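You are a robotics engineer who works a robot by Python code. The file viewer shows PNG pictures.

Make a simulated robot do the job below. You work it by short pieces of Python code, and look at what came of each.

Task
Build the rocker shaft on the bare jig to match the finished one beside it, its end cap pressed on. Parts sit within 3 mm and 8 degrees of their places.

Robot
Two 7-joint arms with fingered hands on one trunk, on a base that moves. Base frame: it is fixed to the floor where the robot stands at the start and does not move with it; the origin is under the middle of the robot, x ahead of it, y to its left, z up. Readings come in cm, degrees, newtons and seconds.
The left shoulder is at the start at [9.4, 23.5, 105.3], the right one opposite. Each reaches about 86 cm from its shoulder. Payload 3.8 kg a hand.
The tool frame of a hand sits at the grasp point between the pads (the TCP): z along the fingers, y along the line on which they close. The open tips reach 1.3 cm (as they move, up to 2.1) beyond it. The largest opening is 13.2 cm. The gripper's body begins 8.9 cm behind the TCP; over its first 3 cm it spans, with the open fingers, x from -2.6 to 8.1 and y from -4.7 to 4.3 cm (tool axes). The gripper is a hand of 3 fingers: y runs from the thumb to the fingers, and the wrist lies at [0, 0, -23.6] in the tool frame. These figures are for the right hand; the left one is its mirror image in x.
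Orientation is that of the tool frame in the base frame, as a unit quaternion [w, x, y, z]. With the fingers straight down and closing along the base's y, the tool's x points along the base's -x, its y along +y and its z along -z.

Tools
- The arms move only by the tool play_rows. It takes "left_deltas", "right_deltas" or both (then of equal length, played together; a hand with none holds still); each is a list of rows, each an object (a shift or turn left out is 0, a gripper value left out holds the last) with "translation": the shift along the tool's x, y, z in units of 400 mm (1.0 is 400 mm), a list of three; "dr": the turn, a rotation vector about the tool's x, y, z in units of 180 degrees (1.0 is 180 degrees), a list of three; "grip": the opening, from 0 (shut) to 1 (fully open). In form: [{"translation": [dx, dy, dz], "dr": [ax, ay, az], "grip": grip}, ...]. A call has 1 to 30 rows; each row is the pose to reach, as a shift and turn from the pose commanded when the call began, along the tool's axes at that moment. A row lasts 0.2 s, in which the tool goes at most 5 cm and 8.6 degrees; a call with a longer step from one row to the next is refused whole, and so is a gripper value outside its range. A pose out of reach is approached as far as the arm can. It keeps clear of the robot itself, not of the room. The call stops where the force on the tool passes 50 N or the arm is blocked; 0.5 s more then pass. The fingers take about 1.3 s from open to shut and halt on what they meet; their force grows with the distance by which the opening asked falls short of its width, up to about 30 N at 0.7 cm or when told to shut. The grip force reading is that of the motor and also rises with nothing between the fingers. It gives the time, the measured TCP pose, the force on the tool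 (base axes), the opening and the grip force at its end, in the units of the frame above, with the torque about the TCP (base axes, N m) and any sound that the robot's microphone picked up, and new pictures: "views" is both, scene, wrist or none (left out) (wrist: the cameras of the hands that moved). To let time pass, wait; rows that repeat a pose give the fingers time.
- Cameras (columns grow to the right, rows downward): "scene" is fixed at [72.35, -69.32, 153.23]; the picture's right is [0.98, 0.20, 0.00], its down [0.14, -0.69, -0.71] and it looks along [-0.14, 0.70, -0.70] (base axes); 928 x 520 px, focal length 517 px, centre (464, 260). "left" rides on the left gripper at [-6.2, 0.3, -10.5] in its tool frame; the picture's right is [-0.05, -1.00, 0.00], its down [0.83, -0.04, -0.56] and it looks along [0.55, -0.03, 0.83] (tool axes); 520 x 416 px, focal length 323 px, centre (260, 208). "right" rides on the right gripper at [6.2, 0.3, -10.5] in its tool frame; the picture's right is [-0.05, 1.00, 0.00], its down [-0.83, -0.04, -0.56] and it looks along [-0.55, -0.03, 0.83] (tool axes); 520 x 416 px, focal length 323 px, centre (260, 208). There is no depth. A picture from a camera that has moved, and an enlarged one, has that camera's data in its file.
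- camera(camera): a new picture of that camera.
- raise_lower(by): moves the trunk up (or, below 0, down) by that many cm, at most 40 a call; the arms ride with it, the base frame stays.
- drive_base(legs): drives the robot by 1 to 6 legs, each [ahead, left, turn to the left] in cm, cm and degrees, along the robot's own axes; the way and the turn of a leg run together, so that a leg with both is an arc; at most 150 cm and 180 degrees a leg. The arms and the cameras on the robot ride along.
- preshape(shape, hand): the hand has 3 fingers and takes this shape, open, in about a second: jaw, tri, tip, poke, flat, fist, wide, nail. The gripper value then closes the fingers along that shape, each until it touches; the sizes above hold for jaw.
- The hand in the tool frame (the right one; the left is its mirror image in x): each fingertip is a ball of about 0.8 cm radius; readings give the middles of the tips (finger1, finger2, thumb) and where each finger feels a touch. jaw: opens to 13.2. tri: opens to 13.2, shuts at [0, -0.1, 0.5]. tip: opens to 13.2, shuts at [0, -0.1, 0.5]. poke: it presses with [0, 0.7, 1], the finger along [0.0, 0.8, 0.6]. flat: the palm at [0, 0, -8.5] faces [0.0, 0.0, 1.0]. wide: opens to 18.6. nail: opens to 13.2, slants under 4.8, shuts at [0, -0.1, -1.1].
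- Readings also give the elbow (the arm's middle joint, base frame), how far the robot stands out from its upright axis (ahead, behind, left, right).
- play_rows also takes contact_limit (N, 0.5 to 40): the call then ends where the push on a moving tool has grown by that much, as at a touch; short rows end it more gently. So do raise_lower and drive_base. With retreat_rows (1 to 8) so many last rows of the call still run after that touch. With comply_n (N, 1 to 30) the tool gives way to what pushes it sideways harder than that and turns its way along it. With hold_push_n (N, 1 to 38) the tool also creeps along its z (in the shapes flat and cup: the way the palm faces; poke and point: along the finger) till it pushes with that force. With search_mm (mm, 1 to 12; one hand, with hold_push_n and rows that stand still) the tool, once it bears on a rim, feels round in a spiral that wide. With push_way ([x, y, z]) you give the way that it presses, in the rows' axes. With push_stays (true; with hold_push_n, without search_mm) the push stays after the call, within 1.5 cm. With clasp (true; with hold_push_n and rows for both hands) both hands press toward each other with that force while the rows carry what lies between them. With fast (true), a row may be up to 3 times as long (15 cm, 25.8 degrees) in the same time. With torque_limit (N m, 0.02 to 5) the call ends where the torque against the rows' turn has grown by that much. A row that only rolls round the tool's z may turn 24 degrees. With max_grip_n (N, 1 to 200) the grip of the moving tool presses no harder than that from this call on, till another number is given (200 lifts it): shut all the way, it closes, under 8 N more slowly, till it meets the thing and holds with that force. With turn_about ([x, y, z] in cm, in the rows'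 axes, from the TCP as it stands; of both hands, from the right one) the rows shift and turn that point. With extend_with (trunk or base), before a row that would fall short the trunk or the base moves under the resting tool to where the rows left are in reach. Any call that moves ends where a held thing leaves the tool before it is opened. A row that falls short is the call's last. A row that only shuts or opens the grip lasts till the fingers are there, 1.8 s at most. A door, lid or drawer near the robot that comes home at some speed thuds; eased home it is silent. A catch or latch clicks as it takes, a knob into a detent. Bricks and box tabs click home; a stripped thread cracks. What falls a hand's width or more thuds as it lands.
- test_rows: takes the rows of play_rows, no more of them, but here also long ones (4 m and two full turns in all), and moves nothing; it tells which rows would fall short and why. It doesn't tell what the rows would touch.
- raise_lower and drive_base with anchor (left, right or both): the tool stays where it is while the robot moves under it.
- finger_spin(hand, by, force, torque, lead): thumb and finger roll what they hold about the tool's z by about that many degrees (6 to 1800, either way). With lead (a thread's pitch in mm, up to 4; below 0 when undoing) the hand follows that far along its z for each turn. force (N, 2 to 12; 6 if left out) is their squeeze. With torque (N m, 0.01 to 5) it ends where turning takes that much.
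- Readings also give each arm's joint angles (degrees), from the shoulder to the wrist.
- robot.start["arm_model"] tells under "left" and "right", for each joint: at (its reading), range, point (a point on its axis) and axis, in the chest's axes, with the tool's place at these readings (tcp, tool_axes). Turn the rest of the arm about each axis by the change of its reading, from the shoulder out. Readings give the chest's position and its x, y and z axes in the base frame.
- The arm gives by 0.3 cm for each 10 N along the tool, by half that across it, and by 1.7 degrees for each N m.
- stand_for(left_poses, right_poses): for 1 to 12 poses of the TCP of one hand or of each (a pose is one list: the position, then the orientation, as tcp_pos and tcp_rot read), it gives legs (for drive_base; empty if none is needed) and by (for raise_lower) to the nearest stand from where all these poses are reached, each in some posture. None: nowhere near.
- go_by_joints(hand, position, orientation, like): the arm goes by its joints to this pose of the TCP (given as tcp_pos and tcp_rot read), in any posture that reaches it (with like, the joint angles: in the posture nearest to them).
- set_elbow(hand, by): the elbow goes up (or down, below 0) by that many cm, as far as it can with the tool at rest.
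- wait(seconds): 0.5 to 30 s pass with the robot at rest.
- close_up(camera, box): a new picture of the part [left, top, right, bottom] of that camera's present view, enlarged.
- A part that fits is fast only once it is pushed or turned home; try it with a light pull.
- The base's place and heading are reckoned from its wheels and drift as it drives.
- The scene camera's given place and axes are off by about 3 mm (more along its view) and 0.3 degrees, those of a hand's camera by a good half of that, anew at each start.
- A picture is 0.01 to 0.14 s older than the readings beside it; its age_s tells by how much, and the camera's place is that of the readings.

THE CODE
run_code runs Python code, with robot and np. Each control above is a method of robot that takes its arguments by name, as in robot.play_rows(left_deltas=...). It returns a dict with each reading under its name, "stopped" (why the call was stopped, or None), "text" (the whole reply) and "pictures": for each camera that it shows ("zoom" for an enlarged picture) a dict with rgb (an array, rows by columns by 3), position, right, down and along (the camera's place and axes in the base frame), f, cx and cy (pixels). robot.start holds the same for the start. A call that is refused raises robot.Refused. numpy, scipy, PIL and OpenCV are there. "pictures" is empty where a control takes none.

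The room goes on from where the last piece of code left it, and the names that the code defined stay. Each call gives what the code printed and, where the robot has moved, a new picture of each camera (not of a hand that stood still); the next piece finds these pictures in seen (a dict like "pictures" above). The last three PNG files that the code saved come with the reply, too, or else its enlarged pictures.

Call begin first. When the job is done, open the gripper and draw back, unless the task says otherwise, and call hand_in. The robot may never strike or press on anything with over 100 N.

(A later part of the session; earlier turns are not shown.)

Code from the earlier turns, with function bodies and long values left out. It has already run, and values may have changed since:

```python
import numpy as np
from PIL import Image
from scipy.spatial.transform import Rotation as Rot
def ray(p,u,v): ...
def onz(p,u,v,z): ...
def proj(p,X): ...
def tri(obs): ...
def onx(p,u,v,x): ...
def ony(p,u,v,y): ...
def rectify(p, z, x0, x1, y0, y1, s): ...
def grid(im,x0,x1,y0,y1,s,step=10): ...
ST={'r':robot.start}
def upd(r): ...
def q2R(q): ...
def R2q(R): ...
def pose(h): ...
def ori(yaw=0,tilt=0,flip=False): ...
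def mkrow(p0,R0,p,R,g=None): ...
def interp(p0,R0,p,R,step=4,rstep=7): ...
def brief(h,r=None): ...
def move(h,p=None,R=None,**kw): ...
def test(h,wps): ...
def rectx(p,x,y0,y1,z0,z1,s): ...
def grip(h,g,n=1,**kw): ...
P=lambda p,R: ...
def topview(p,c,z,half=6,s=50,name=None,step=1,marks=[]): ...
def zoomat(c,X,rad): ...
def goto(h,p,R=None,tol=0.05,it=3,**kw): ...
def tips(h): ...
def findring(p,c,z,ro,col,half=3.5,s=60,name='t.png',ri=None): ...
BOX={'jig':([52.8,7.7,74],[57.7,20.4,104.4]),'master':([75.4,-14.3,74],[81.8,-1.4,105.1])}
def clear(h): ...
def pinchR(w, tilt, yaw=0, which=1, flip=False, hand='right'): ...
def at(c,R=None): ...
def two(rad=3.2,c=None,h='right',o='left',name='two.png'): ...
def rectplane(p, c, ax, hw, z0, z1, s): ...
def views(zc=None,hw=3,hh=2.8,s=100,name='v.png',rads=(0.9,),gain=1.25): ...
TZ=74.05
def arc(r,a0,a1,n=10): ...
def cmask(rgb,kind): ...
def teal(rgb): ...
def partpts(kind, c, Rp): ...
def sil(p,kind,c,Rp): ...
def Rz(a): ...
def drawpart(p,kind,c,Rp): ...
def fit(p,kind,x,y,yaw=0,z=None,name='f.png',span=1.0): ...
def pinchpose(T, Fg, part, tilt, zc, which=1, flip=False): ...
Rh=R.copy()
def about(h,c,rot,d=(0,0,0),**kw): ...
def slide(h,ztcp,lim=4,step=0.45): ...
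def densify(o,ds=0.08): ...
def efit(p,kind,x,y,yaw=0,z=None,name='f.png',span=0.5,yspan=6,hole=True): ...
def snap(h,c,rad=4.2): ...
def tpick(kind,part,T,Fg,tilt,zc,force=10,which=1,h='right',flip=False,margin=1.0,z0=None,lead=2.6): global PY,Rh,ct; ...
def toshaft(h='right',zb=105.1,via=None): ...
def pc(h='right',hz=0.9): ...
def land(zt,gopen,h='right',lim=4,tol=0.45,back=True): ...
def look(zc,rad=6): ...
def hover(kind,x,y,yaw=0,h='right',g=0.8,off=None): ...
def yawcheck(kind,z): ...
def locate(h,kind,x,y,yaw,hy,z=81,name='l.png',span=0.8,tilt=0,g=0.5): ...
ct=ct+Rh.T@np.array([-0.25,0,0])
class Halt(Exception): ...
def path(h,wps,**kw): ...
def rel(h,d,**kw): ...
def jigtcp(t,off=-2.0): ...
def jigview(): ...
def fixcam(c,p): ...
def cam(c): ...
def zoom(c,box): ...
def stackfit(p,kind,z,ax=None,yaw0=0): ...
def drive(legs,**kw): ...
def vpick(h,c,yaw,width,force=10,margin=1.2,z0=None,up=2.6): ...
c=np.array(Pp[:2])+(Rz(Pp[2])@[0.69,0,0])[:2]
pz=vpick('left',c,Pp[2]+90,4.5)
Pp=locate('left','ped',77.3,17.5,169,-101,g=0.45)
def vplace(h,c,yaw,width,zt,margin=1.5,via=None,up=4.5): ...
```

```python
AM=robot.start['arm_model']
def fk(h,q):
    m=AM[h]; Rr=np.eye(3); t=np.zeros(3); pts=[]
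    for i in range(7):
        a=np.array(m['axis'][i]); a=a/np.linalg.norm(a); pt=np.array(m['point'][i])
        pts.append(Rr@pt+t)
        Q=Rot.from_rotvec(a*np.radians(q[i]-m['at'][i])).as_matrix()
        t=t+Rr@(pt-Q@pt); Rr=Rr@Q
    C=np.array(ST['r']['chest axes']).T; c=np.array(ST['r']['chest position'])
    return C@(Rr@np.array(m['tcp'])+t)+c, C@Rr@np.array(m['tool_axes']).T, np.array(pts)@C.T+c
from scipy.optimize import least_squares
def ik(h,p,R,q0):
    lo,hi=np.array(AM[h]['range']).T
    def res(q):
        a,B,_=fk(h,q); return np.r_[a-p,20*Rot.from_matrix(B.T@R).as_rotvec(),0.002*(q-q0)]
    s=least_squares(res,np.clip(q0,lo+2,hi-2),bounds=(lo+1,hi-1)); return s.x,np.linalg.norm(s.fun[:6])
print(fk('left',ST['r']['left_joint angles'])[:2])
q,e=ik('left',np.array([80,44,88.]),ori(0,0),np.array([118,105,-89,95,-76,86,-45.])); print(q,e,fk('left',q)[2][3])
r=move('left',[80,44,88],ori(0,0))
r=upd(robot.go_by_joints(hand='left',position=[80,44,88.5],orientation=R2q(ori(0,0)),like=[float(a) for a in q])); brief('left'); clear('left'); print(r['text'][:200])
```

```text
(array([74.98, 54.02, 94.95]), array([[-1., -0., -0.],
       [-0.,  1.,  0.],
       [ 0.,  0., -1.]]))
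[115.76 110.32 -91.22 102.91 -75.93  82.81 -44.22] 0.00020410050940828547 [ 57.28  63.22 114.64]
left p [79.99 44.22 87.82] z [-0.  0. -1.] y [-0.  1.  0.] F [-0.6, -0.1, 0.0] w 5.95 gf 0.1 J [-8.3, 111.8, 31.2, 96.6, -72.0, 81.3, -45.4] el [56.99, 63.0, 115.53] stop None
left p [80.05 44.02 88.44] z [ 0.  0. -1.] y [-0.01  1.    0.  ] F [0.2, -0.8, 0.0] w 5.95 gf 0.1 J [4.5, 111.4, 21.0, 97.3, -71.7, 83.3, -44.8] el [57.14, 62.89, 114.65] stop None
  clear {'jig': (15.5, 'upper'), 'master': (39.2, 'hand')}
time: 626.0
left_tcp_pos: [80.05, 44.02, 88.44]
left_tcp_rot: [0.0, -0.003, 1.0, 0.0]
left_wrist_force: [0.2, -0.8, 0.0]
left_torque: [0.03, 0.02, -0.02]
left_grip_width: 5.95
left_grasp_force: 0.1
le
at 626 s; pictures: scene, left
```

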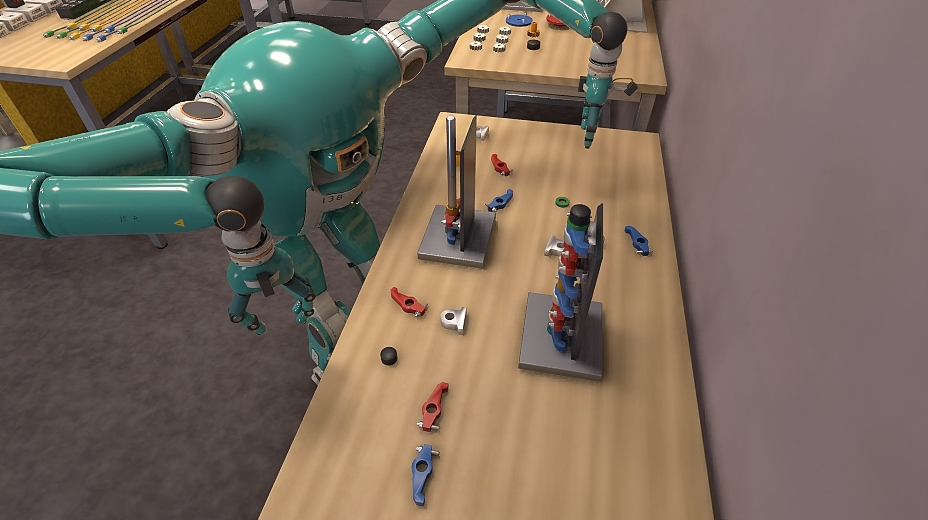

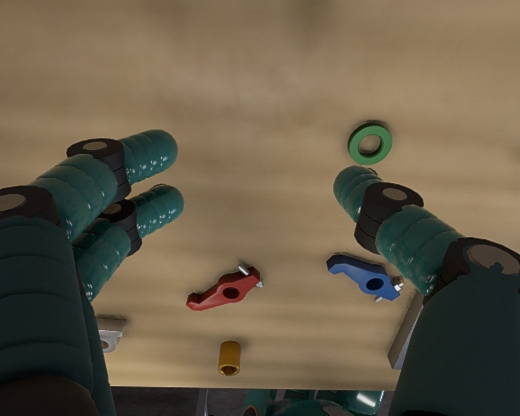

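```python
qn=np.array(ST['r']['left_joint angles'])
for tgt in ([92,40,88.],[86,32,88.]):
    q,e=ik('left',np.array(tgt),ori(0,0),np.array([115,85,-89,75,-76,84,-45.])); print(tgt,q,e)
    for t in np.linspace(0,1,6):
        a,B,pts=fk('left',qn+(q-qn)*t); print('  ',a,B[:,2],'el',pts[3])
```

```text
[92, 40, 88.0] [114.29  88.14 -88.98  67.4  -75.02  86.66 -56.98] 0.0003706482496885187
   [80.04 43.98 88.45] [-0.  0. -1.] el [ 57.1   62.93 114.68]
   [82.41 46.37 87.11] [-0.01 -0.06 -1.  ] el [ 57.39  63.75 112.23]
   [84.42 46.3  85.06] [-0.04 -0.11 -0.99] el [ 58.98  63.02 109.9 ]
   [86.53 44.32 83.71] [-0.06 -0.12 -0.99] el [ 61.4   60.77 108.76]
   [89.01 41.72 84.37] [-0.06 -0.08 -0.99] el [ 63.88  57.45 109.57]
   [92. 40. 88.] [ 0.  0. -1.] el [ 65.49  53.82 112.6 ]
[86, 32, 88.0] [117.1   88.13 -88.37  85.98 -76.21  85.32 -38.08] 0.00030853627458192153
   [80.04 43.98 88.45] [-0.  0. -1.] el [ 57.1   62.93 114.68]
   [81.21 44.74 86.99] [-0.01 -0.06 -1.  ] el [ 57.41  63.73 112.26]
   [82.19 42.85 85.13] [-0.04 -0.11 -0.99] el [ 59.04  62.94 109.99]
   [83.18 39.11 84.14] [-0.07 -0.12 -0.99] el [ 61.5   60.61 109.  ]
   [84.36 34.99 84.93] [-0.06 -0.08 -0.99] el [ 63.95  57.23 110.05]
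   [86. 32. 88.] [ 0. -0. -1.] el [ 65.41  53.62 113.36]
at 626 s; pictures: none, as the robot has not moved
```

```python
r=upd(robot.go_by_joints(hand='left',position=[86,32,88],orientation=R2q(ori(0,0)),like=[float(a) for a in q])); brief('left'); clear('left')
```

```text
left p [85.95 31.98 87.97] z [ 0. -0. -1.] y [-0.  1. -0.] F [-0.5, -0.1, 0.2] w 5.95 gf 0.1 J [86.2, 81.7, -43.8, 84.9, -90.3, 100.0, -36.2] el [66.2, 53.98, 106.53] stop None
  clear {'jig': (14.8, 'upper'), 'master': (27.5, 'hand')}
at 630 s; pictures: scene, left
```

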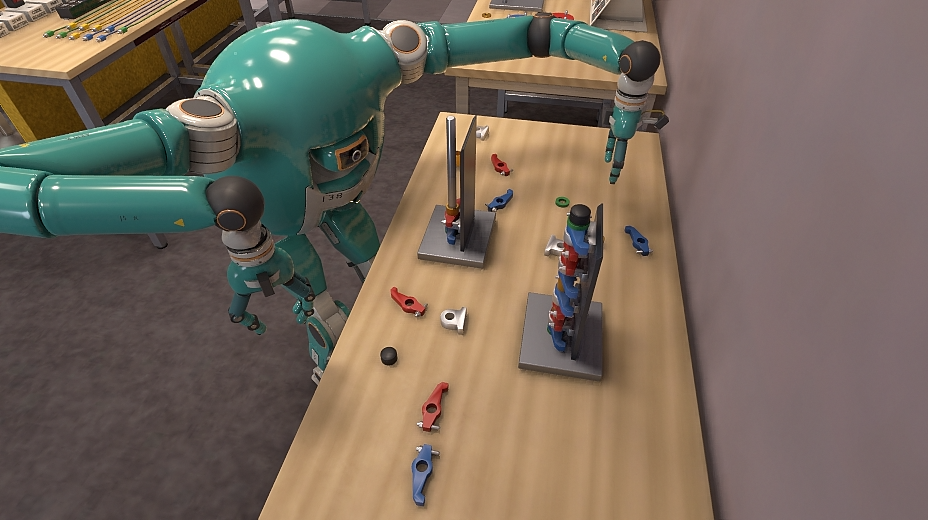

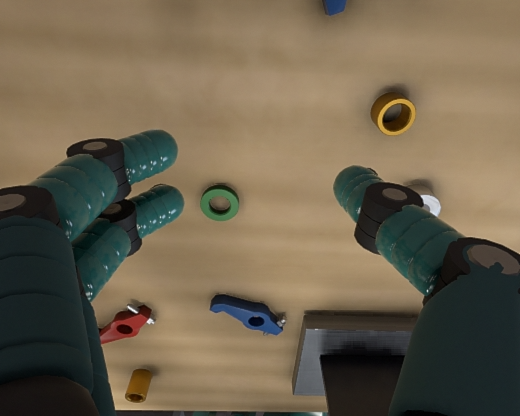

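```python
r=path('left',[([79,24,84],ori(-70,0))],step=3,grip=0.45); clear('left')
Pp=locate('left','ped',77.3,17.5,169,-101,g=0.45)
c=np.array(Pp[:2])+(Rz(Pp[2])@[0.69,0,0])[:2]
pz=vpick('left',c,Pp[2]+90,4.5); clear('left')
vplace('left',[67.3,39.5],0,4.5,pz[2],via=[([74,28,79.5],ori(-50,0))]); clear('left'); brief('left')
```

```text
left p [78.92 24.05 83.97] z [ 0.  0. -1.] y [0.94 0.34 0.  ] F [-0.5, -0.7, -0.9] w 5.95 gf 0.0 J [85.0, 75.1, -45.9, 99.3, -93.0, 97.9, -87.6] el [67.51, 51.45, 103.78] stop None
  clear {'jig': (14.2, 'upper'), 'master': (15.7, 'cam')}
  clear {'jig': (12.0, 'upper'), 'master': (7.3, 'cam')}
efit ped [ 77.39  17.65 169.9 ] score 0.71
left p [76.84 17.82 76.68] z [ 0.01  0.   -1.  ] y [ 0.98 -0.18  0.01] F [0.1, 0.0, 0.0] w 5.64 gf 0.0 J [84.1, 64.1, -52.1, 97.3, -101.1, 92.6, -111.1] el [68.27, 46.49, 99.52] stop None
left p [76.74 17.88 75.39] moved [-0.1   0.06 -1.29] turn [0. 0. 0.] F [0.5, 0.5, 0.4] w 5.68 gf 0.1 | stopped in row 14 (left hand): the force on the tool changed by as muc
w 3.94 gf 10.4 [[-0.79, 2.33, 0.53], [0.96, 2.35, 0.7], [-0.01, -2.25, 0.35]]
lifted w 3.96 [[-0.83, 2.29, 0.49], [1.01, 2.27, 0.48], [-0.02, -2.2, 0.45]]
  clear {'jig': (12.4, 'fore'), 'master': (9.1, 'cam')}
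left p [67.24 39.44 76.08] z [ 0. -0. -1.] y [0. 1. 0.] F [-0.7, -0.2, -0.7] w 3.92 gf 9.5 J [50.9, 110.8, -44.0, 131.2, -89.9, 61.5, -16.7] el [56.78, 63.72, 114.18] stop None
left p [67.3  39.48 75.43] moved [ 0.06  0.04 -0.65] turn [ 0.11 -0.    0.  ] F [-0.4, 0.3, 0.1] w 3.93 gf 9.2 | stopped in row 10 (left hand): the force on the tool changed by as muc
  clear {'jig': (13.9, 'fore'), 'master': (35.1, 'fore')}
left p [67.21 39.35 80.09] z [ 0. -0. -1.] y [0. 1. 0.] F [-0.6, -1.1, -0.1] w 6.04 gf 0.0 J [53.2, 115.9, -41.1, 132.3, -82.6, 63.2, -19.3] el [55.73, 63.43, 116.69] stop None
at 656 s; pictures: scene, left, l.png
```

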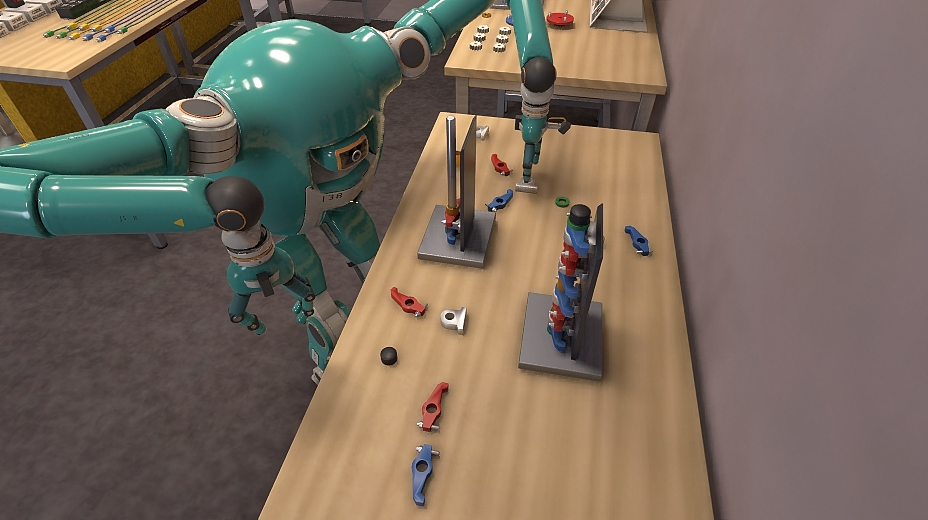

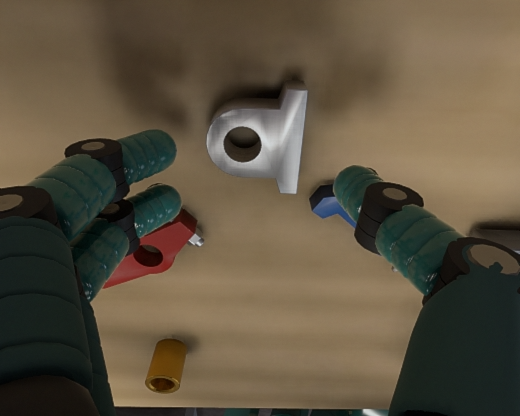

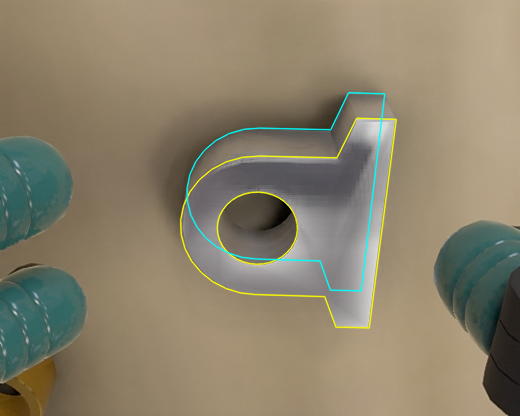

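```python
r=path('left',[([76,30,81],ori(0,0))],step=3,grip=0.4)
G=locate('left','gold',85.2,22,0,0,g=0.4,name='a.png')
pz=vpick('left',G[:2],0,2.4,force=8,margin=1.4)
vplace('left',[68,30],0,2.4,pz[2],via=[([76,26,79],ori(0,0))]); clear('left')
r=path('left',[([82,27,82],ori(70,0))],step=3,grip=0.33); clear('left')
B4=locate('left','blue',94.5,23.4,-160,110,g=0.33); print(ST['r']['stands out'])
```

```text
left p [76.12 30.06 80.95] z [ 0.  0. -1.] y [0. 1. 0.] F [-0.3, -1.0, 0.6] w 5.34 gf 0.0 J [69.7, 84.5, -37.9, 110.1, -92.1, 91.7, -18.3] el [64.04, 57.24, 103.75] stop None
  clear {'jig': (12.5, 'upper'), 'master': (17.5, 'fore')}
efit gold [85.25 22.04  0.92] score 0.96
left p [85.38 21.91 76.6 ] z [ 0.  0. -1.] y [0.01 1.   0.  ] F [-0.1, -0.1, -0.2] w 3.82 gf 0.1 J [83.0, 63.0, -46.2, 78.9, -103.3, 93.9, -30.0] el [68.16, 46.0, 99.0] stop None
left p [85.38 21.92 75.48] moved [ 0.    0.01 -1.12] turn [0. 0. 0.] F [1.0, 0.0, 0.7] w 3.83 gf 0.2 | stopped in row 13 (left hand): the force on the tool changed by as muc
w 1.97 gf 8.1 [[-0.8, 1.16, 0.64], [0.87, 1.22, 0.49], [-0.12, -1.18, 0.36]]
lifted w 1.95 [[-0.87, 1.04, 0.46], [0.94, 1.21, 0.5], [-0.1, -1.23, 0.35]]
left p [68.01 30.03 76.18] z [-0. -0. -1.] y [ 0.  1. -0.] F [-0.2, -0.3, -0.5] w 1.94 gf 7.9 J [60.6, 85.9, -38.5, 126.5, -97.3, 85.1, -4.9] el [62.61, 59.27, 102.78] stop None
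left p [67.98 29.87 75.41] moved [-0.03 -0.16 -0.77] turn [0. 0. 0.] F [0.8, 0.4, 0.5] w 1.94 gf 8.4 | stopped in row 9 (left hand): the force on the tool changed by as much
  clear {'jig': (7.8, 'fore'), 'master': (25.8, 'fore')}
left p [82.03 27.04 82.03] z [-0. -0. -1.] y [-0.94  0.34  0.  ] F [0.0, -1.1, 0.3] w 4.31 gf 0.1 J [77.5, 74.1, -38.3, 93.6, -97.1, 98.9, 44.5] el [66.9, 52.3, 101.47] stop None
  clear {'jig': (14.4, 'upper'), 'master': (22.0, 'fore')}
  clear {'jig': (10.8, 'upper'), 'master': (22.5, 'fore')}
fit blue [  94.48   23.51 -159.89] cover 0.96
efit blue [  94.46   23.56 -159.96] score 1.05
[71.0, 28.0, 48.3, 61.4]
at 684 s; pictures: scene, left, a.png, l.png
```

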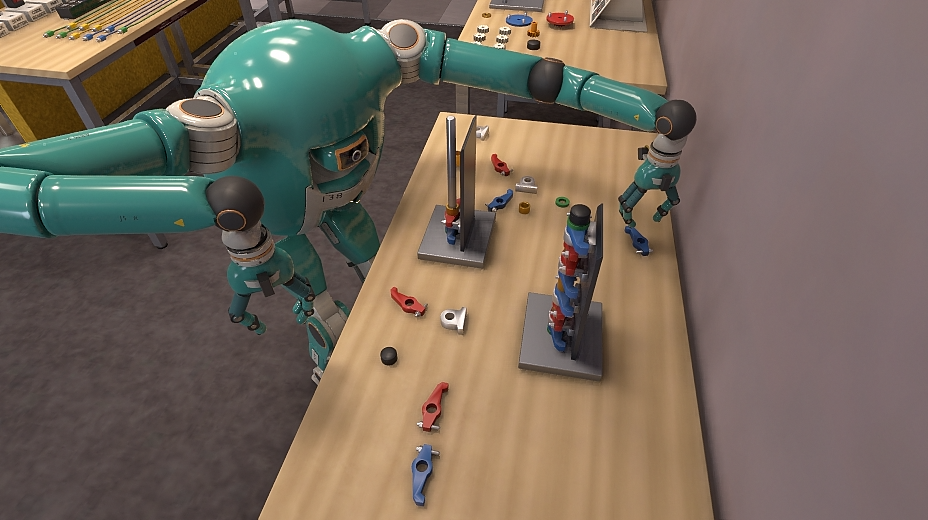

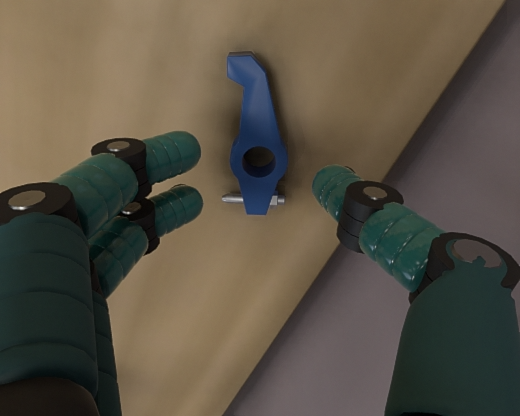

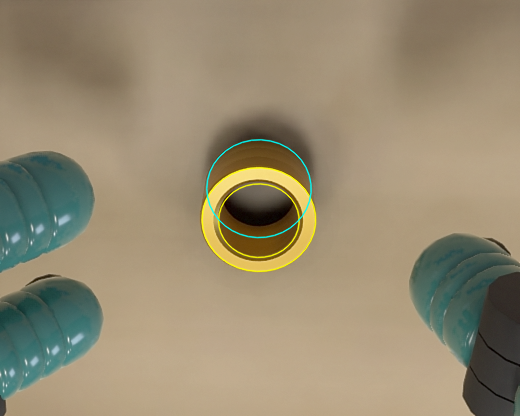

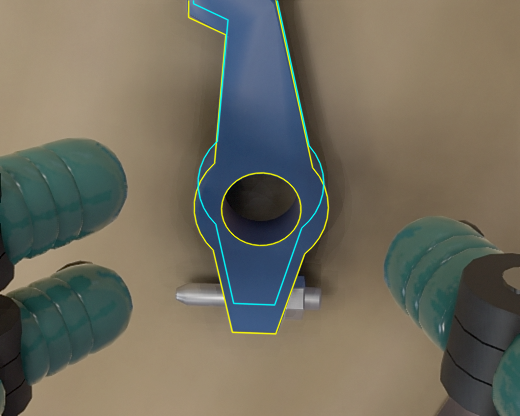

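```python
pz=vpick('left',B4[:2],B4[2]+270,3.0)
vplace('left',[61,55],0,3.0,pz[2],via=[([84,36,79.5],ori(70,0)),([72,50,79.5],ori(20,0))]); brief('left')
r=path('left',[([70,46,82],ori(0,0)),([78,34.7,81],ori(0,0))],step=3)
r=upd(robot.preshape(shape='nail',hand='left')); r=grip('left',0.345)
Lz=zoomat('left',[76.4,34.7,74.8],3.6); Gc=findring(Lz,[76.4,34.7],74.88,1.68,'green'); print(Gc)
```

```text
left p [94.44 23.47 76.89] z [ 0. -0. -1.] y [-0.94 -0.34  0.  ] F [0.6, -1.0, -0.2] w 4.31 gf 0.0 J [92.2, 53.1, -45.3, 44.6, -109.5, 92.5, 57.5] el [68.82, 39.31, 99.79] stop None
left p [94.37 23.41 75.39] moved [-0.07 -0.06 -1.5 ] turn [0. 0. 0.] F [0.8, -0.9, 1.5] w 4.17 gf 0.0 | stopped in row 14 (left hand): the force on the tool changed by as muc
w 2.46 gf 10.0 [[-0.97, 1.61, 0.7], [0.76, 1.55, 0.49], [0.08, -1.4, 0.41]]
lifted w 2.49 [[-0.97, 1.43, 0.57], [0.84, 1.57, 0.51], [0.12, -1.41, 0.46]]
left p [61.28 54.93 76.08] z [-0.  0. -1.] y [ 0.  1. -0.] F [0.5, -0.4, 0.0] w 2.49 gf 9.6 J [42.9, 139.4, -72.6, 135.1, -74.1, 25.3, -52.2] el [49.13, 61.26, 126.4] stop None
left p [61.22 54.92 75.44] moved [-0.06 -0.01 -0.64] turn [ 0.11 -0.   -0.  ] F [0.7, 0.0, 0.0] w 2.42 gf 10.0 | stopped in row 10 (left hand): the force on the tool changed by as muc
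left p [61.14 55.05 79.89] z [-0.  0. -1.] y [ 0.  1. -0.] F [-0.1, -0.2, 1.0] w 4.5 gf 0.0 J [49.3, 145.9, -73.8, 136.2, -64.4, 31.2, -61.4] el [45.57, 60.72, 128.28] stop None
left p [78.12 34.71 81.14] z [-0.  0. -1.] y [0. 1. 0.] F [0.8, -0.1, 0.8] w 4.5 gf 0.0 J [57.7, 87.0, -26.2, 106.7, -92.0, 92.2, -26.3] el [61.95, 59.95, 103.69] stop None
[76.45 34.85]
at 712 s; pictures: scene, left, t.png
```

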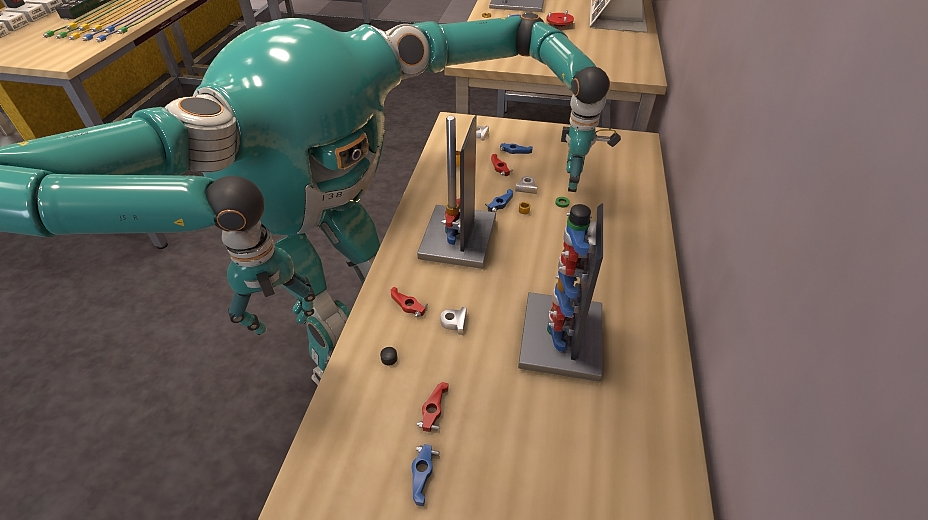

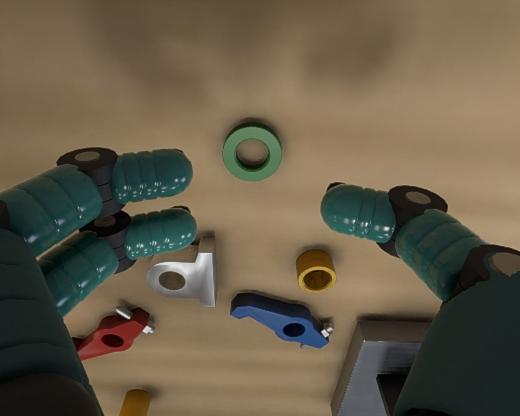

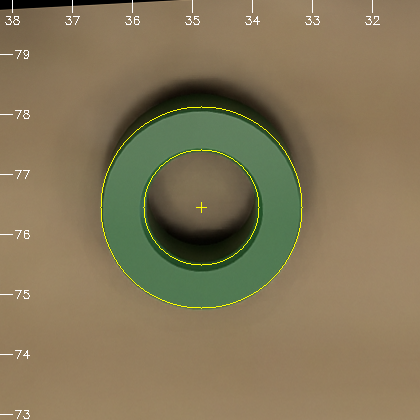

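```python
def npick(h,c,yaw=0):
    goto(h,[c[0],c[1],75.0],ori(yaw,0),step=1.5)
    for i in range(3):
        r=rel(h,[0,0,73.2-pose(h)[0][2]],step=0.15,contact_limit=3.3)
        if pose(h)[0][2]<74.1: break
    r=grip(h,0.0,max_grip_n=6,hold_push_n=3); print(r[h+'_grip_width'],r[h+'_grasp_force'],r.get(h+'_touch'))
    pz=pose(h)[0].copy()
    r=rel(h,[0,0,0.9],step=0.3,quiet=True); r=rel(h,[0,0,3],step=0.6); print(r.get(h+'_touch')); return pz
pzw=npick('left',Gc)
r=path('left',[([72,44,81],ori(-15,0))],step=2)
r=drive([[-17.6*0.872,-17.6*0.489,0],[0,0,29.3]]); clear('left'); clear('right'); brief('left'); brief('right')
```

```text
left p [76.4  34.74 74.95] z [-0. -0. -1.] y [-0.  1. -0.] F [-0.1, 1.4, -0.5] w 4.38 gf 0.0 J [51.4, 84.7, -28.8, 109.0, -97.7, 85.0, -24.5] el [61.32, 60.36, 101.41] stop None
left p [76.3  34.64 73.61] moved [-0.1  -0.1  -1.34] turn [ 0.11 -0.   -0.  ] F [-0.6, -0.5, 2.1] w 4.43 gf 0.0 | stopped in row 11 (left hand): the force on the tool changed by as muc
2.57 6.0 [[-0.88, 1.65, -0.62], [1.05, 1.56, -0.69], [-0.05, -1.7, -1.05]]
left p [76.55 34.68 77.37] moved [0.18 0.02 2.87] turn [ 0.   -0.11  0.  ] F [0.1, 0.1, 0.0] w 2.51 gf 6.0 | 
[[-0.75, 1.47, -0.79], [0.84, 1.31, -0.78], [-0.03, -1.76, -0.96]]
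left p [71.59 44.13 81.  ] z [-0. -0. -1.] y [ 0.26  0.97 -0.  ] F [0.6, -0.3, -0.2] w 2.5 gf 5.8 J [33.6, 125.5, -31.4, 120.9, -69.2, 53.2, -53.2] el [54.45, 61.41, 121.62] stop None
base [0.42, 22.9, -0.1] out [45.4, 28.0, 58.9, 61.3] chest [4.48, 22.87, 106.21] None
  clear {'jig': (41.3, 'fore'), 'master': (72.4, 'fore')}
  clear {'jig': (20.3, 'hand'), 'master': (34.0, 'hand')}
left p [37.   67.28 80.92] z [ 0.  0. -1.] y [-0.24  0.97  0.  ] F [-0.9, -0.3, -0.6] w 2.46 gf 5.7 J [33.6, 125.5, -31.4, 121.1, -69.5, 53.1, -53.0] el [13.34, 74.34, 121.3] stop None
right p [36.61 -9.39 87.81] z [-0. -0. -1.] y [ 0.35  0.94 -0.  ] F [-0.9, 0.7, 0.6] w 4.61 gf 0.1 J [108.7, 107.3, -76.5, 135.0, 103.2, -81.7, -17.1] el [16.5, -31.06, 115.27] stop None
at 726 s; pictures: scene, right, left
```

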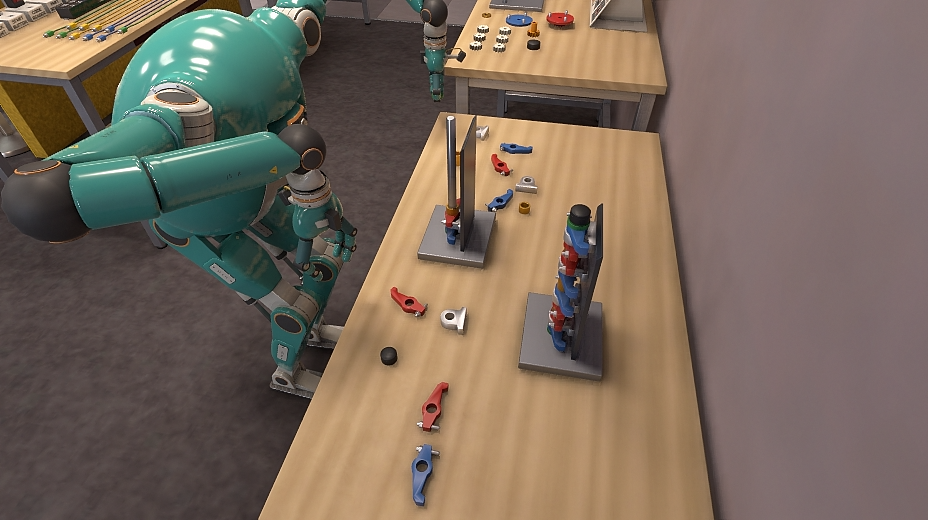

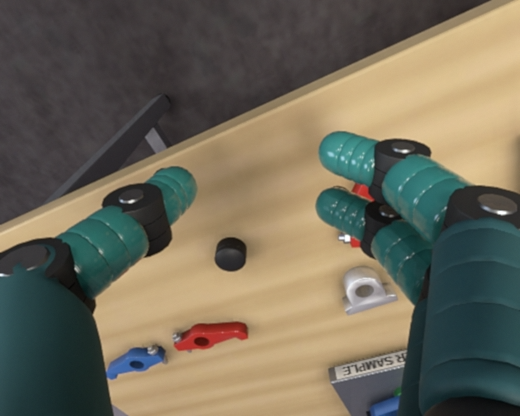

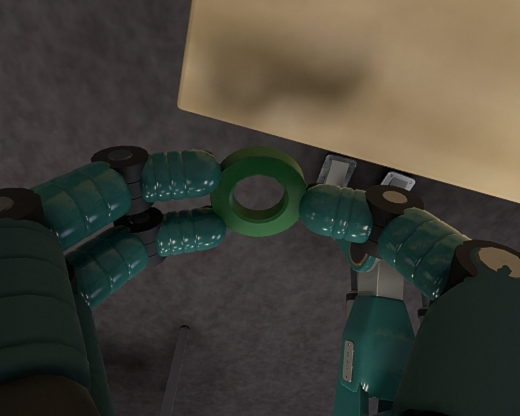

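```python
r=move('left',[46,57,80.5],ori(0,0),step=1.5)
r=drive([[0,-21,0]]); clear('left'); brief('left')
Lq=cam('left')
r=move('left',[45,33,77],ori(0,0),step=1.2)
r=move('left',[45,33,74.6],None,step=0.8)
for i in range(3):
    r=rel('left',[0,0,73.2-pose('left')[0][2]],step=0.12,contact_limit=3.3)
    if pose('left')[0][2]<73.9: break
r=grip('left',0.345); r=rel('left',[0,0,7],step=1)
r=upd(robot.preshape(shape='jaw',hand='left')); brief('left')
```

```text
left p [46.06 56.98 80.71] z [ 0. -0. -1.] y [-0.  1. -0.] F [-0.3, -1.4, -0.8] w 2.47 gf 6.2 J [59.7, 80.8, -25.7, 113.2, -95.5, 96.6, -45.7] el [23.02, 75.67, 100.95] stop None
base [0.41, 1.76, -0.1] out [54.6, 28.0, 60.0, 61.3] chest [4.43, 1.79, 106.16] None
  clear {'jig': (8.9, 'fore'), 'master': (40.5, 'cam')}
left p [45.86 35.82 80.69] z [ 0. -0. -1.] y [-0.  1. -0.] F [0.2, -0.5, -0.7] w 2.45 gf 6.1 J [59.5, 80.9, -25.6, 113.3, -95.4, 96.5, -45.7] el [22.71, 54.5, 100.98] stop None
left p [45.22 33.1  76.79] z [ 0. -0. -1.] y [-0.  1. -0.] F [-0.6, 0.7, -0.9] w 2.47 gf 5.9 J [58.5, 76.3, -29.4, 115.8, -100.9, 94.7, -41.2] el [23.38, 53.52, 98.48] stop None
left p [44.71 32.98 74.85] z [ 0. -0. -1.] y [-0.  1. -0.] F [0.4, 0.7, -1.2] w 2.47 gf 6.3 J [56.6, 75.4, -30.6, 115.7, -103.2, 92.6, -41.2] el [22.87, 53.52, 97.86] stop None
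left p [44.82 32.95 73.79] moved [ 0.11 -0.03 -1.06] turn [0. 0. 0.] F [-0.7, -0.6, 0.4] w 2.54 gf 6.2 | stopped in row 11 (left hand): the force on the tool changed by as muc
left p [44.73 32.93 80.83] moved [-0.1  -0.01  7.04] turn [0. 0. 0.] F [0.4, -0.1, -0.3] w 4.76 gf 0.1 | 
left p [44.84 33.01 80.85] z [ 0. -0. -1.] y [-0.  1. -0.] F [-0.2, -0.1, 0.6] w 12.77 gf 0.0 J [61.6, 78.7, -27.0, 117.5, -95.9, 98.2, -39.7] el [23.85, 53.64, 100.27] stop None
at 740 s; pictures: scene, right, left
```

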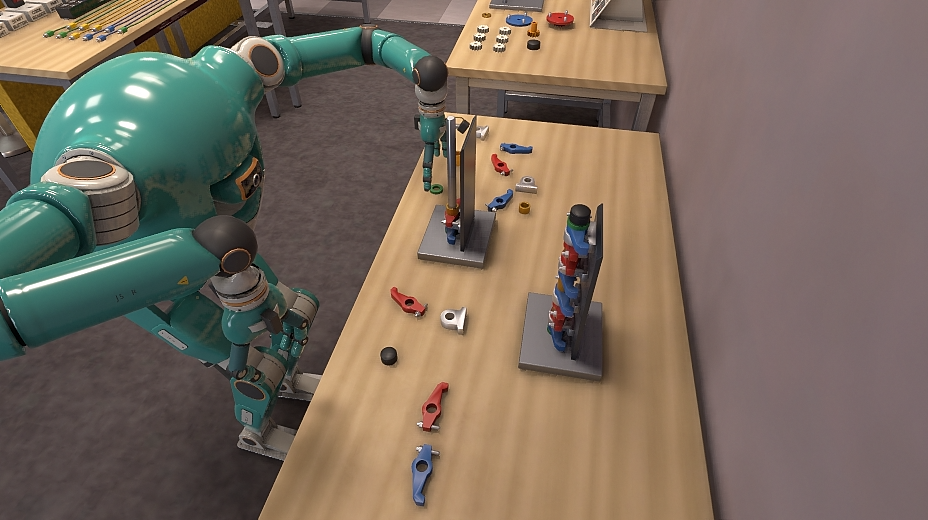

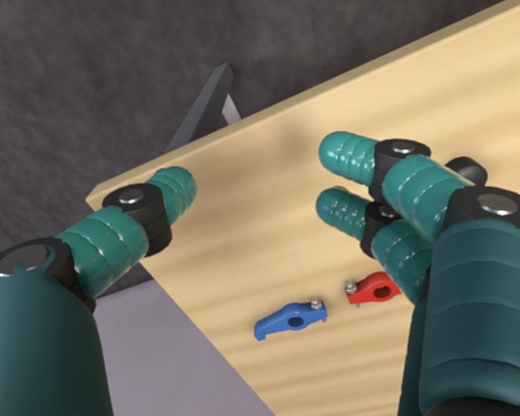

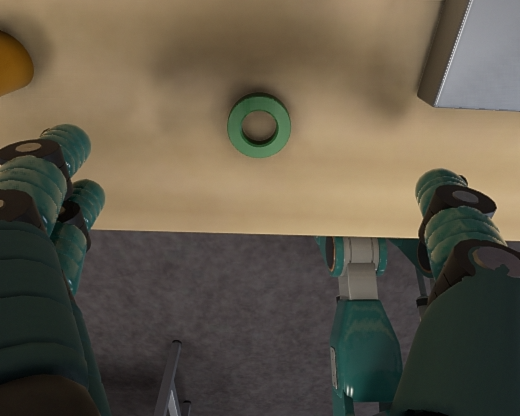

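```python
LVIEW=([54.2,36,102],ori(90,-38))
r=path('left',[([48,40,90],ori(10,0)),([51,40,97],ori(45,0)),LVIEW])
r=path('right',[([42,-12,90],ori(0,15)),([42,10,96],ori(0,25)),([45,16.5,103],ori(0,33))],step=3.5,grip=0.6)
SH=np.array([53.1,16.8,104.35])
ps=views(zc=103,hw=3.6,hh=3,s=85,rads=(0.9,))
```

```text
left p [ 54.16  35.86 101.91] z [-0.   -0.62 -0.79] y [-1.  0.  0.] F [0.5, 0.1, -0.5] w 13.14 gf 0.1 J [85.5, 79.3, -22.5, 71.0, -62.6, 107.3, 24.9] el [27.73, 51.84, 107.03] stop None
right p [ 44.8   16.47 103.09] z [ 0.54 -0.   -0.84] y [0. 1. 0.] F [-0.2, -0.5, -0.3] w 7.76 gf 0.2 J [143.5, 20.9, -73.4, 93.2, 82.8, -98.0, 12.3] el [37.04, -12.74, 121.84] stop None
at 748 s; pictures: scene, right, left, v.png
```

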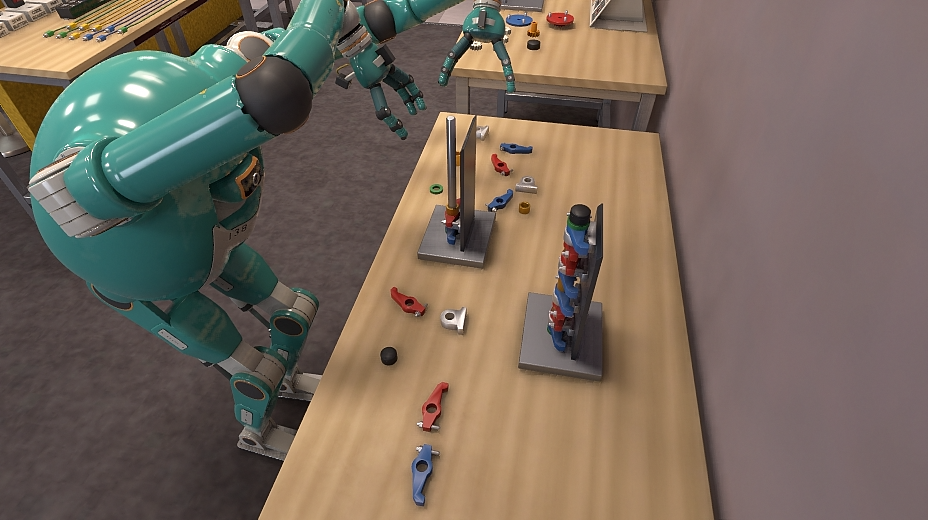

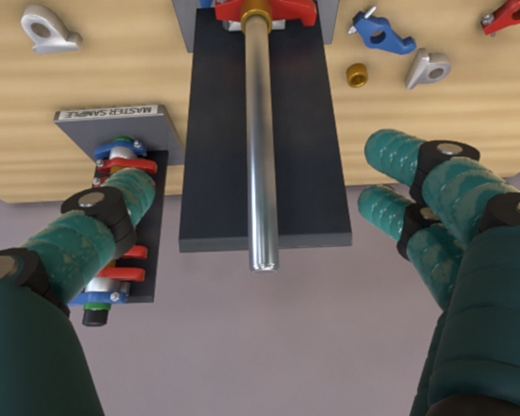

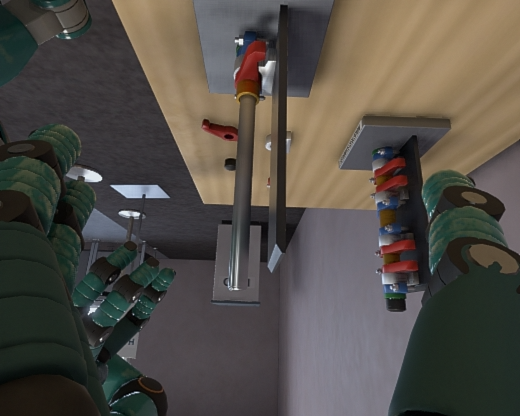

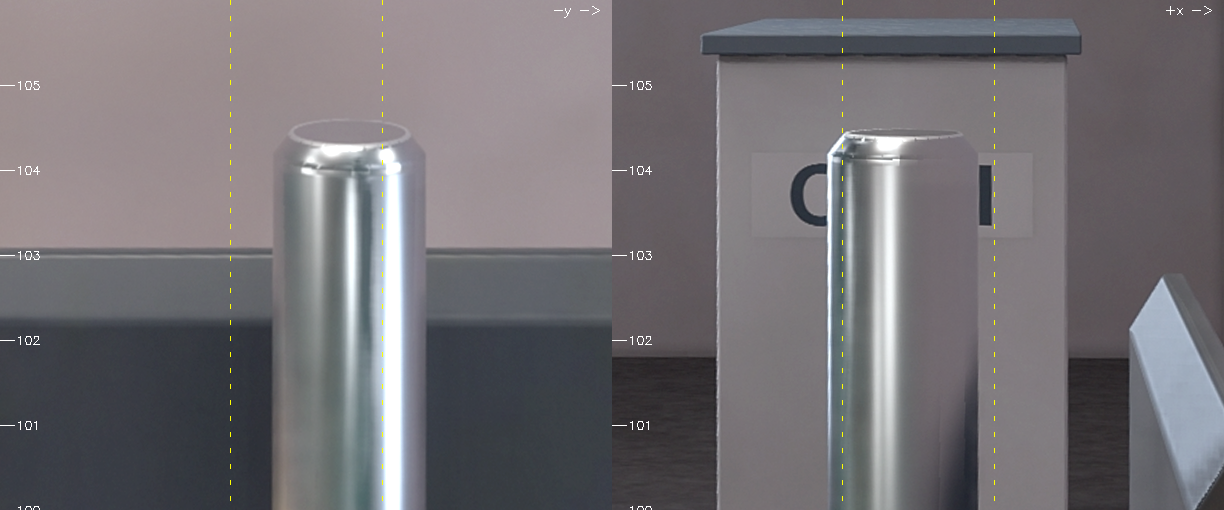

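```python
SH=np.array([53.0,16.29,104.35]); AX=np.array([53.13,16.28,0]); BOX['jig']=([52.0,9.9,74],[57.1,22.7,104.4]); BOX['master']=([75.2,-13.5,74],[81.6,-0.5,105.1])
r=path('right',[([44,16.3,95],ori(0,25)),([45,16.3,84],ori(0,14))],step=3,quiet=True)
Rv=cam('right'); im=rectify(Rv,76.3,44,52,5,27,40); Image.fromarray(im).save('c.png')
r=path('right',[([43,4,86],ori(0,10)),([53,-7,82],ori(0,10))],step=3,quiet=True)
Pp=hover('ped',57.7,-7,0)
Rd=locate('right','red',48.5,-2.5,45,-45,g=0.6,z=82)
```

```text
efit ped [57.83 -7.41  3.99] score 0.62
  clear {'jig': (7.2, 'fore'), 'master': (22.9, 'fore')}
fit red [49.12 -5.52 69.07] cover 0.95
efit red [49.09 -5.48 68.81] score 0.90
at 755 s; pictures: scene, right, c.png, a.png, l.png
```

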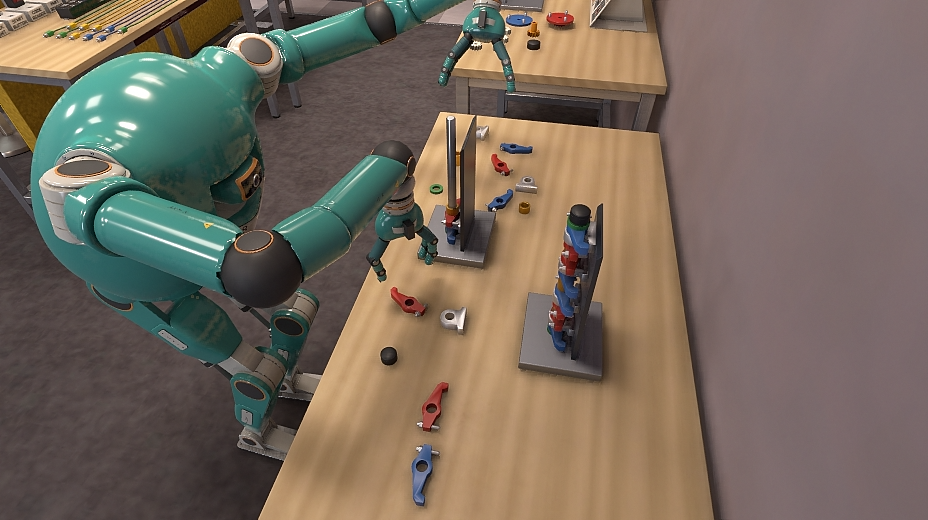

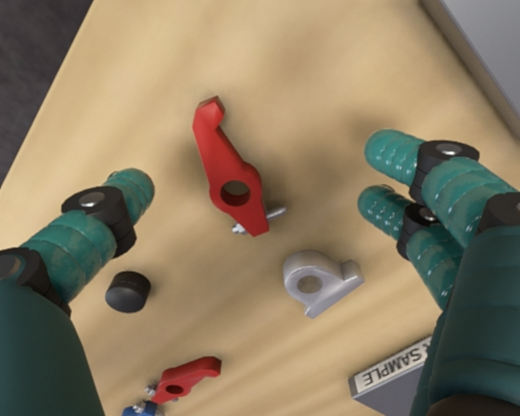

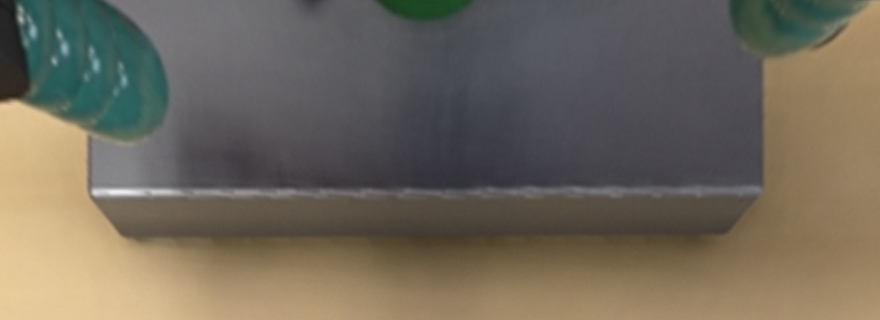

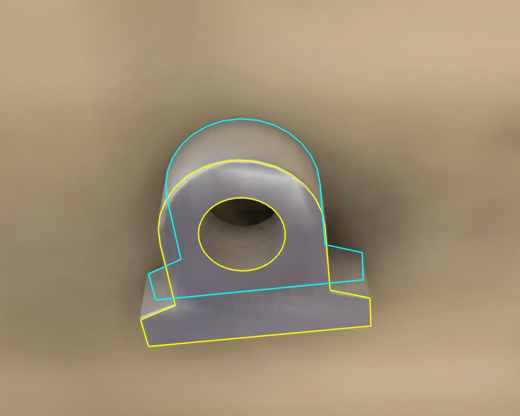

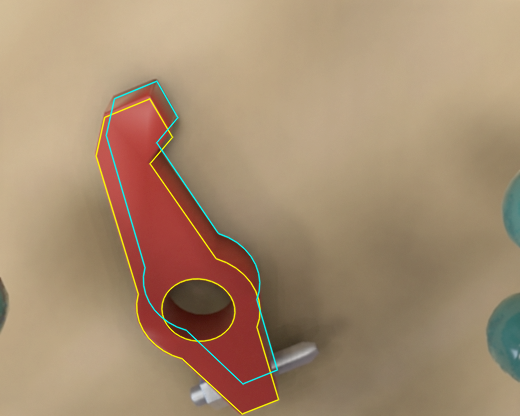

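```python
JY=0.35
pz=vpick('right',Rd[:2],Rd[2]-90,3.0,up=3.6)
vplace('right',[Pp[0]-0.25,Pp[1]-0.2],-90,3.0,pz[2]+1.8,margin=1.2)
def hoverpost(kind,x,y,z0=None,h='right'):
    z0=TZ+1.8 if z0 is None else z0
    off={'red':[-2,1],'blue':[-2,-1]}[kind]
    move(h,[x+off[0],y+off[1],z0+6.4],ori(0,10),grip=0.8,quiet=True); grip(h,0.8)
    Pz=zoomat(h,[x,y+off[1],z0+1],4.8)
    v=fit(Pz,kind,x,y,0,z=z0,name=None); return efit(Pz,kind,*v,z=z0,name='a.png',span=0.2,yspan=3)
Rd=hoverpost('red',Pp[0],Pp[1])
```

```text
right p [49.25 -5.42 76.6 ] z [ 0.   -0.01 -1.  ] y [ 0.36  0.93 -0.01] F [0.1, -0.3, 0.1] w 4.18 gf 0.1 J [108.4, 49.3, -82.1, 101.5, 86.9, -80.0, 7.5] el [39.14, -32.87, 105.9] stop None
right p [49.09 -5.34 75.45] moved [-0.16  0.08 -1.15] turn [0.13 0.09 0.11] F [0.1, -1.2, 1.6] w 4.1 gf 0.0 | stopped in row 12 (right hand): the force on the tool changed by as mu
w 2.39 gf 6.9 [[1.05, 1.69, 0.82], [-0.82, 1.33, 0.46], [0.19, -1.35, 0.41]]
lifted w 2.3 [[1.01, 1.64, 0.54], [-0.8, 1.39, 0.54], [0.23, -1.38, 0.47]]
right p [57.55 -7.48 78.06] z [-0.01 -0.   -1.  ] y [ 1.    0.   -0.01] F [0.3, -0.6, -0.2] w 2.29 gf 9.9 J [109.3, 46.1, -79.8, 81.0, 90.5, -82.6, 58.6] el [39.94, -31.43, 105.44] stop None
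right p [57.71 -7.55 77.33] moved [ 0.16 -0.07 -0.73] turn [0. 0. 0.] F [0.7, 0.1, -0.1] w 2.29 gf 9.6 | stopped in row 9 (right hand): the force on the tool changed by as muc
fit red [58.09 -7.47  0.96] cover 0.94
efit red [58.06 -7.46  0.92] score 0.95
at 780 s; pictures: scene, right, a.png
```

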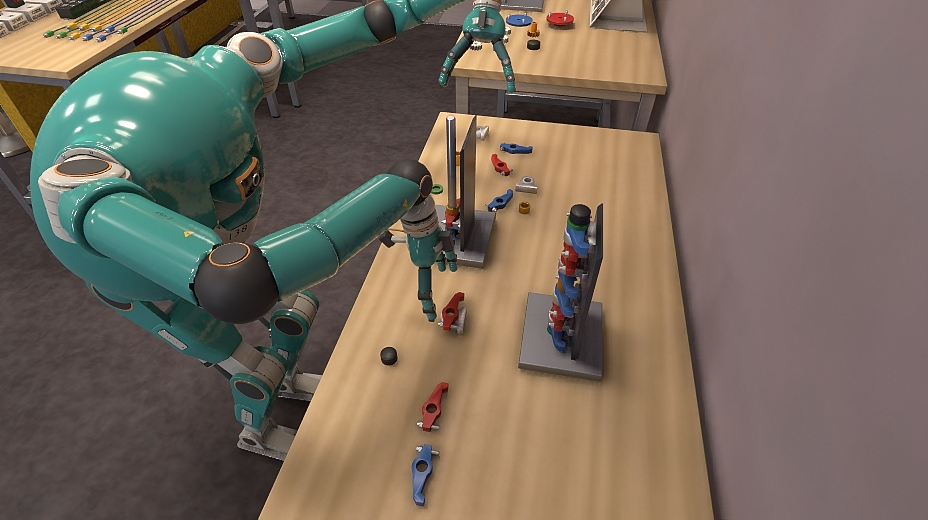

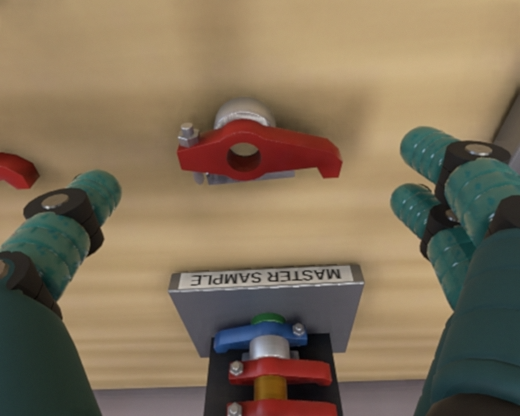

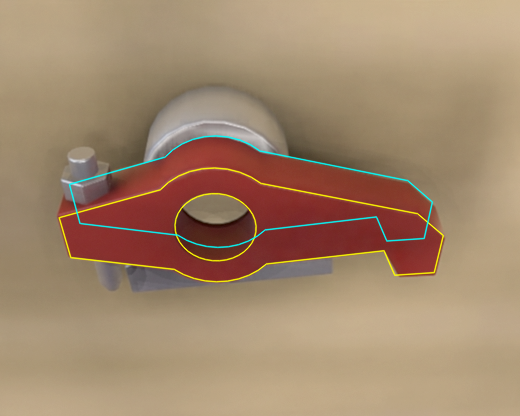

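```python
def tpick(kind,part,T,Fg,tilt,zc,force=10,which=1,h='right',flip=False,margin=1.0,z0=None,lead=2.6):
    global Rh,ct
    z0=TZ if z0 is None else z0
    pg,Rg,w=pinchpose(T,Fg,part,tilt,z0+zc,which,flip)
    g=(np.sqrt(w*w-1.44)-1.6+margin)/13.2
    move(h,pg+[-1,0,4],Rg,grip=g,quiet=True,step=3); grip(h,g)
    goto(h,pg+[0,0,1.2],Rg,step=1,it=2)
    for i in range(2):
        r=rel(h,pg-pose(h)[0],step=0.15,contact_limit=4)
        if not r['stopped']: break
    print(tips(h),r.get(h+'_touch'))
    r=grip(h,max(0,g-(margin+lead)/13.2),max_grip_n=force); r=upd(robot.wait(seconds=0.8))
    print('w',r[h+'_grip_width'],'gf',r[h+'_grasp_force'],r.get(h+'_touch')); print(tips(h))
    c0=np.array([part[0],part[1],z0+1])
    A=zoomat(h,c0,5.3); p,R=pose(h); tp=tips(h); m=(tp[2]+tp[0 if (which==1) else 1])/2
    m0=(Rz(part[2])@np.r_[(np.array(T)+np.array(Fg))/2,0])
    c=np.array([part[0],m[1]-m0[1],z0]); ct=R.T@(c-p); Rh=Rz(JY-part[2])@R
    r=rel(h,[0,0,0.9],step=0.15); print(r.get(h+'_touch'))
    A1=zoomat(h,c0+pose(h)[0]-p,5.3)
    r=upd(robot.wait(seconds=2)); print(r.get(h+'_touch'))
    A2=zoomat(h,c0+pose(h)[0]-p,5.3)
    Image.fromarray(np.vstack([a['rgb'][90:330] for a in (A,A1,A2)])).save('pk.png')
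tpick('red',Rd,(-0.15,-4.3),(0.85,6.05),53,0.62,force=11,lead=2.2,z0=TZ+1.8)
Sz=zoom('scene',[425,280,485,340]); Image.fromarray(Sz['rgb']).save('s.png')
```

```text
right p [58.38 -6.38 78.38] z [ 0.8  -0.06 -0.6 ] y [0.15 0.98 0.09] F [-0.8, 0.4, -0.4] w 9.55 gf 0.1 J [104.3, 48.0, -92.2, 117.0, 22.6, -86.6, 26.7] el [38.81, -33.39, 102.6] stop None
right p [58.29 -6.82 77.28] moved [-0.09 -0.44 -1.1 ] turn [-0.05 -0.    0.1 ] F [0.3, 1.1, 0.8] w 9.55 gf 0.0 | 
[[ 58.9   -1.17  76.5 ]
 [ 60.3   -1.51  78.42]
 [ 57.75 -12.42  76.56]] None
w 7.32 gf 10.9 [[1.15, 4.78, 0.56], None, [0.15, -4.1, 0.23]]
[[ 58.76  -1.53  76.48]
 [ 59.88  -3.62  78.17]
 [ 57.83 -11.47  76.57]]
right p [58.41 -6.74 78.13] moved [0.14 0.08 0.9 ] turn [0. 0. 0.] F [0.7, -0.3, 0.2] w 7.32 gf 10.5 | 
[[1.16, 4.64, 0.55], None, [0.1, -4.14, 0.13]]
[[1.1, 4.69, 0.51], None, [0.08, -4.03, 0.18]]
at 792 s; pictures: scene, right, pk.png, s.png
```

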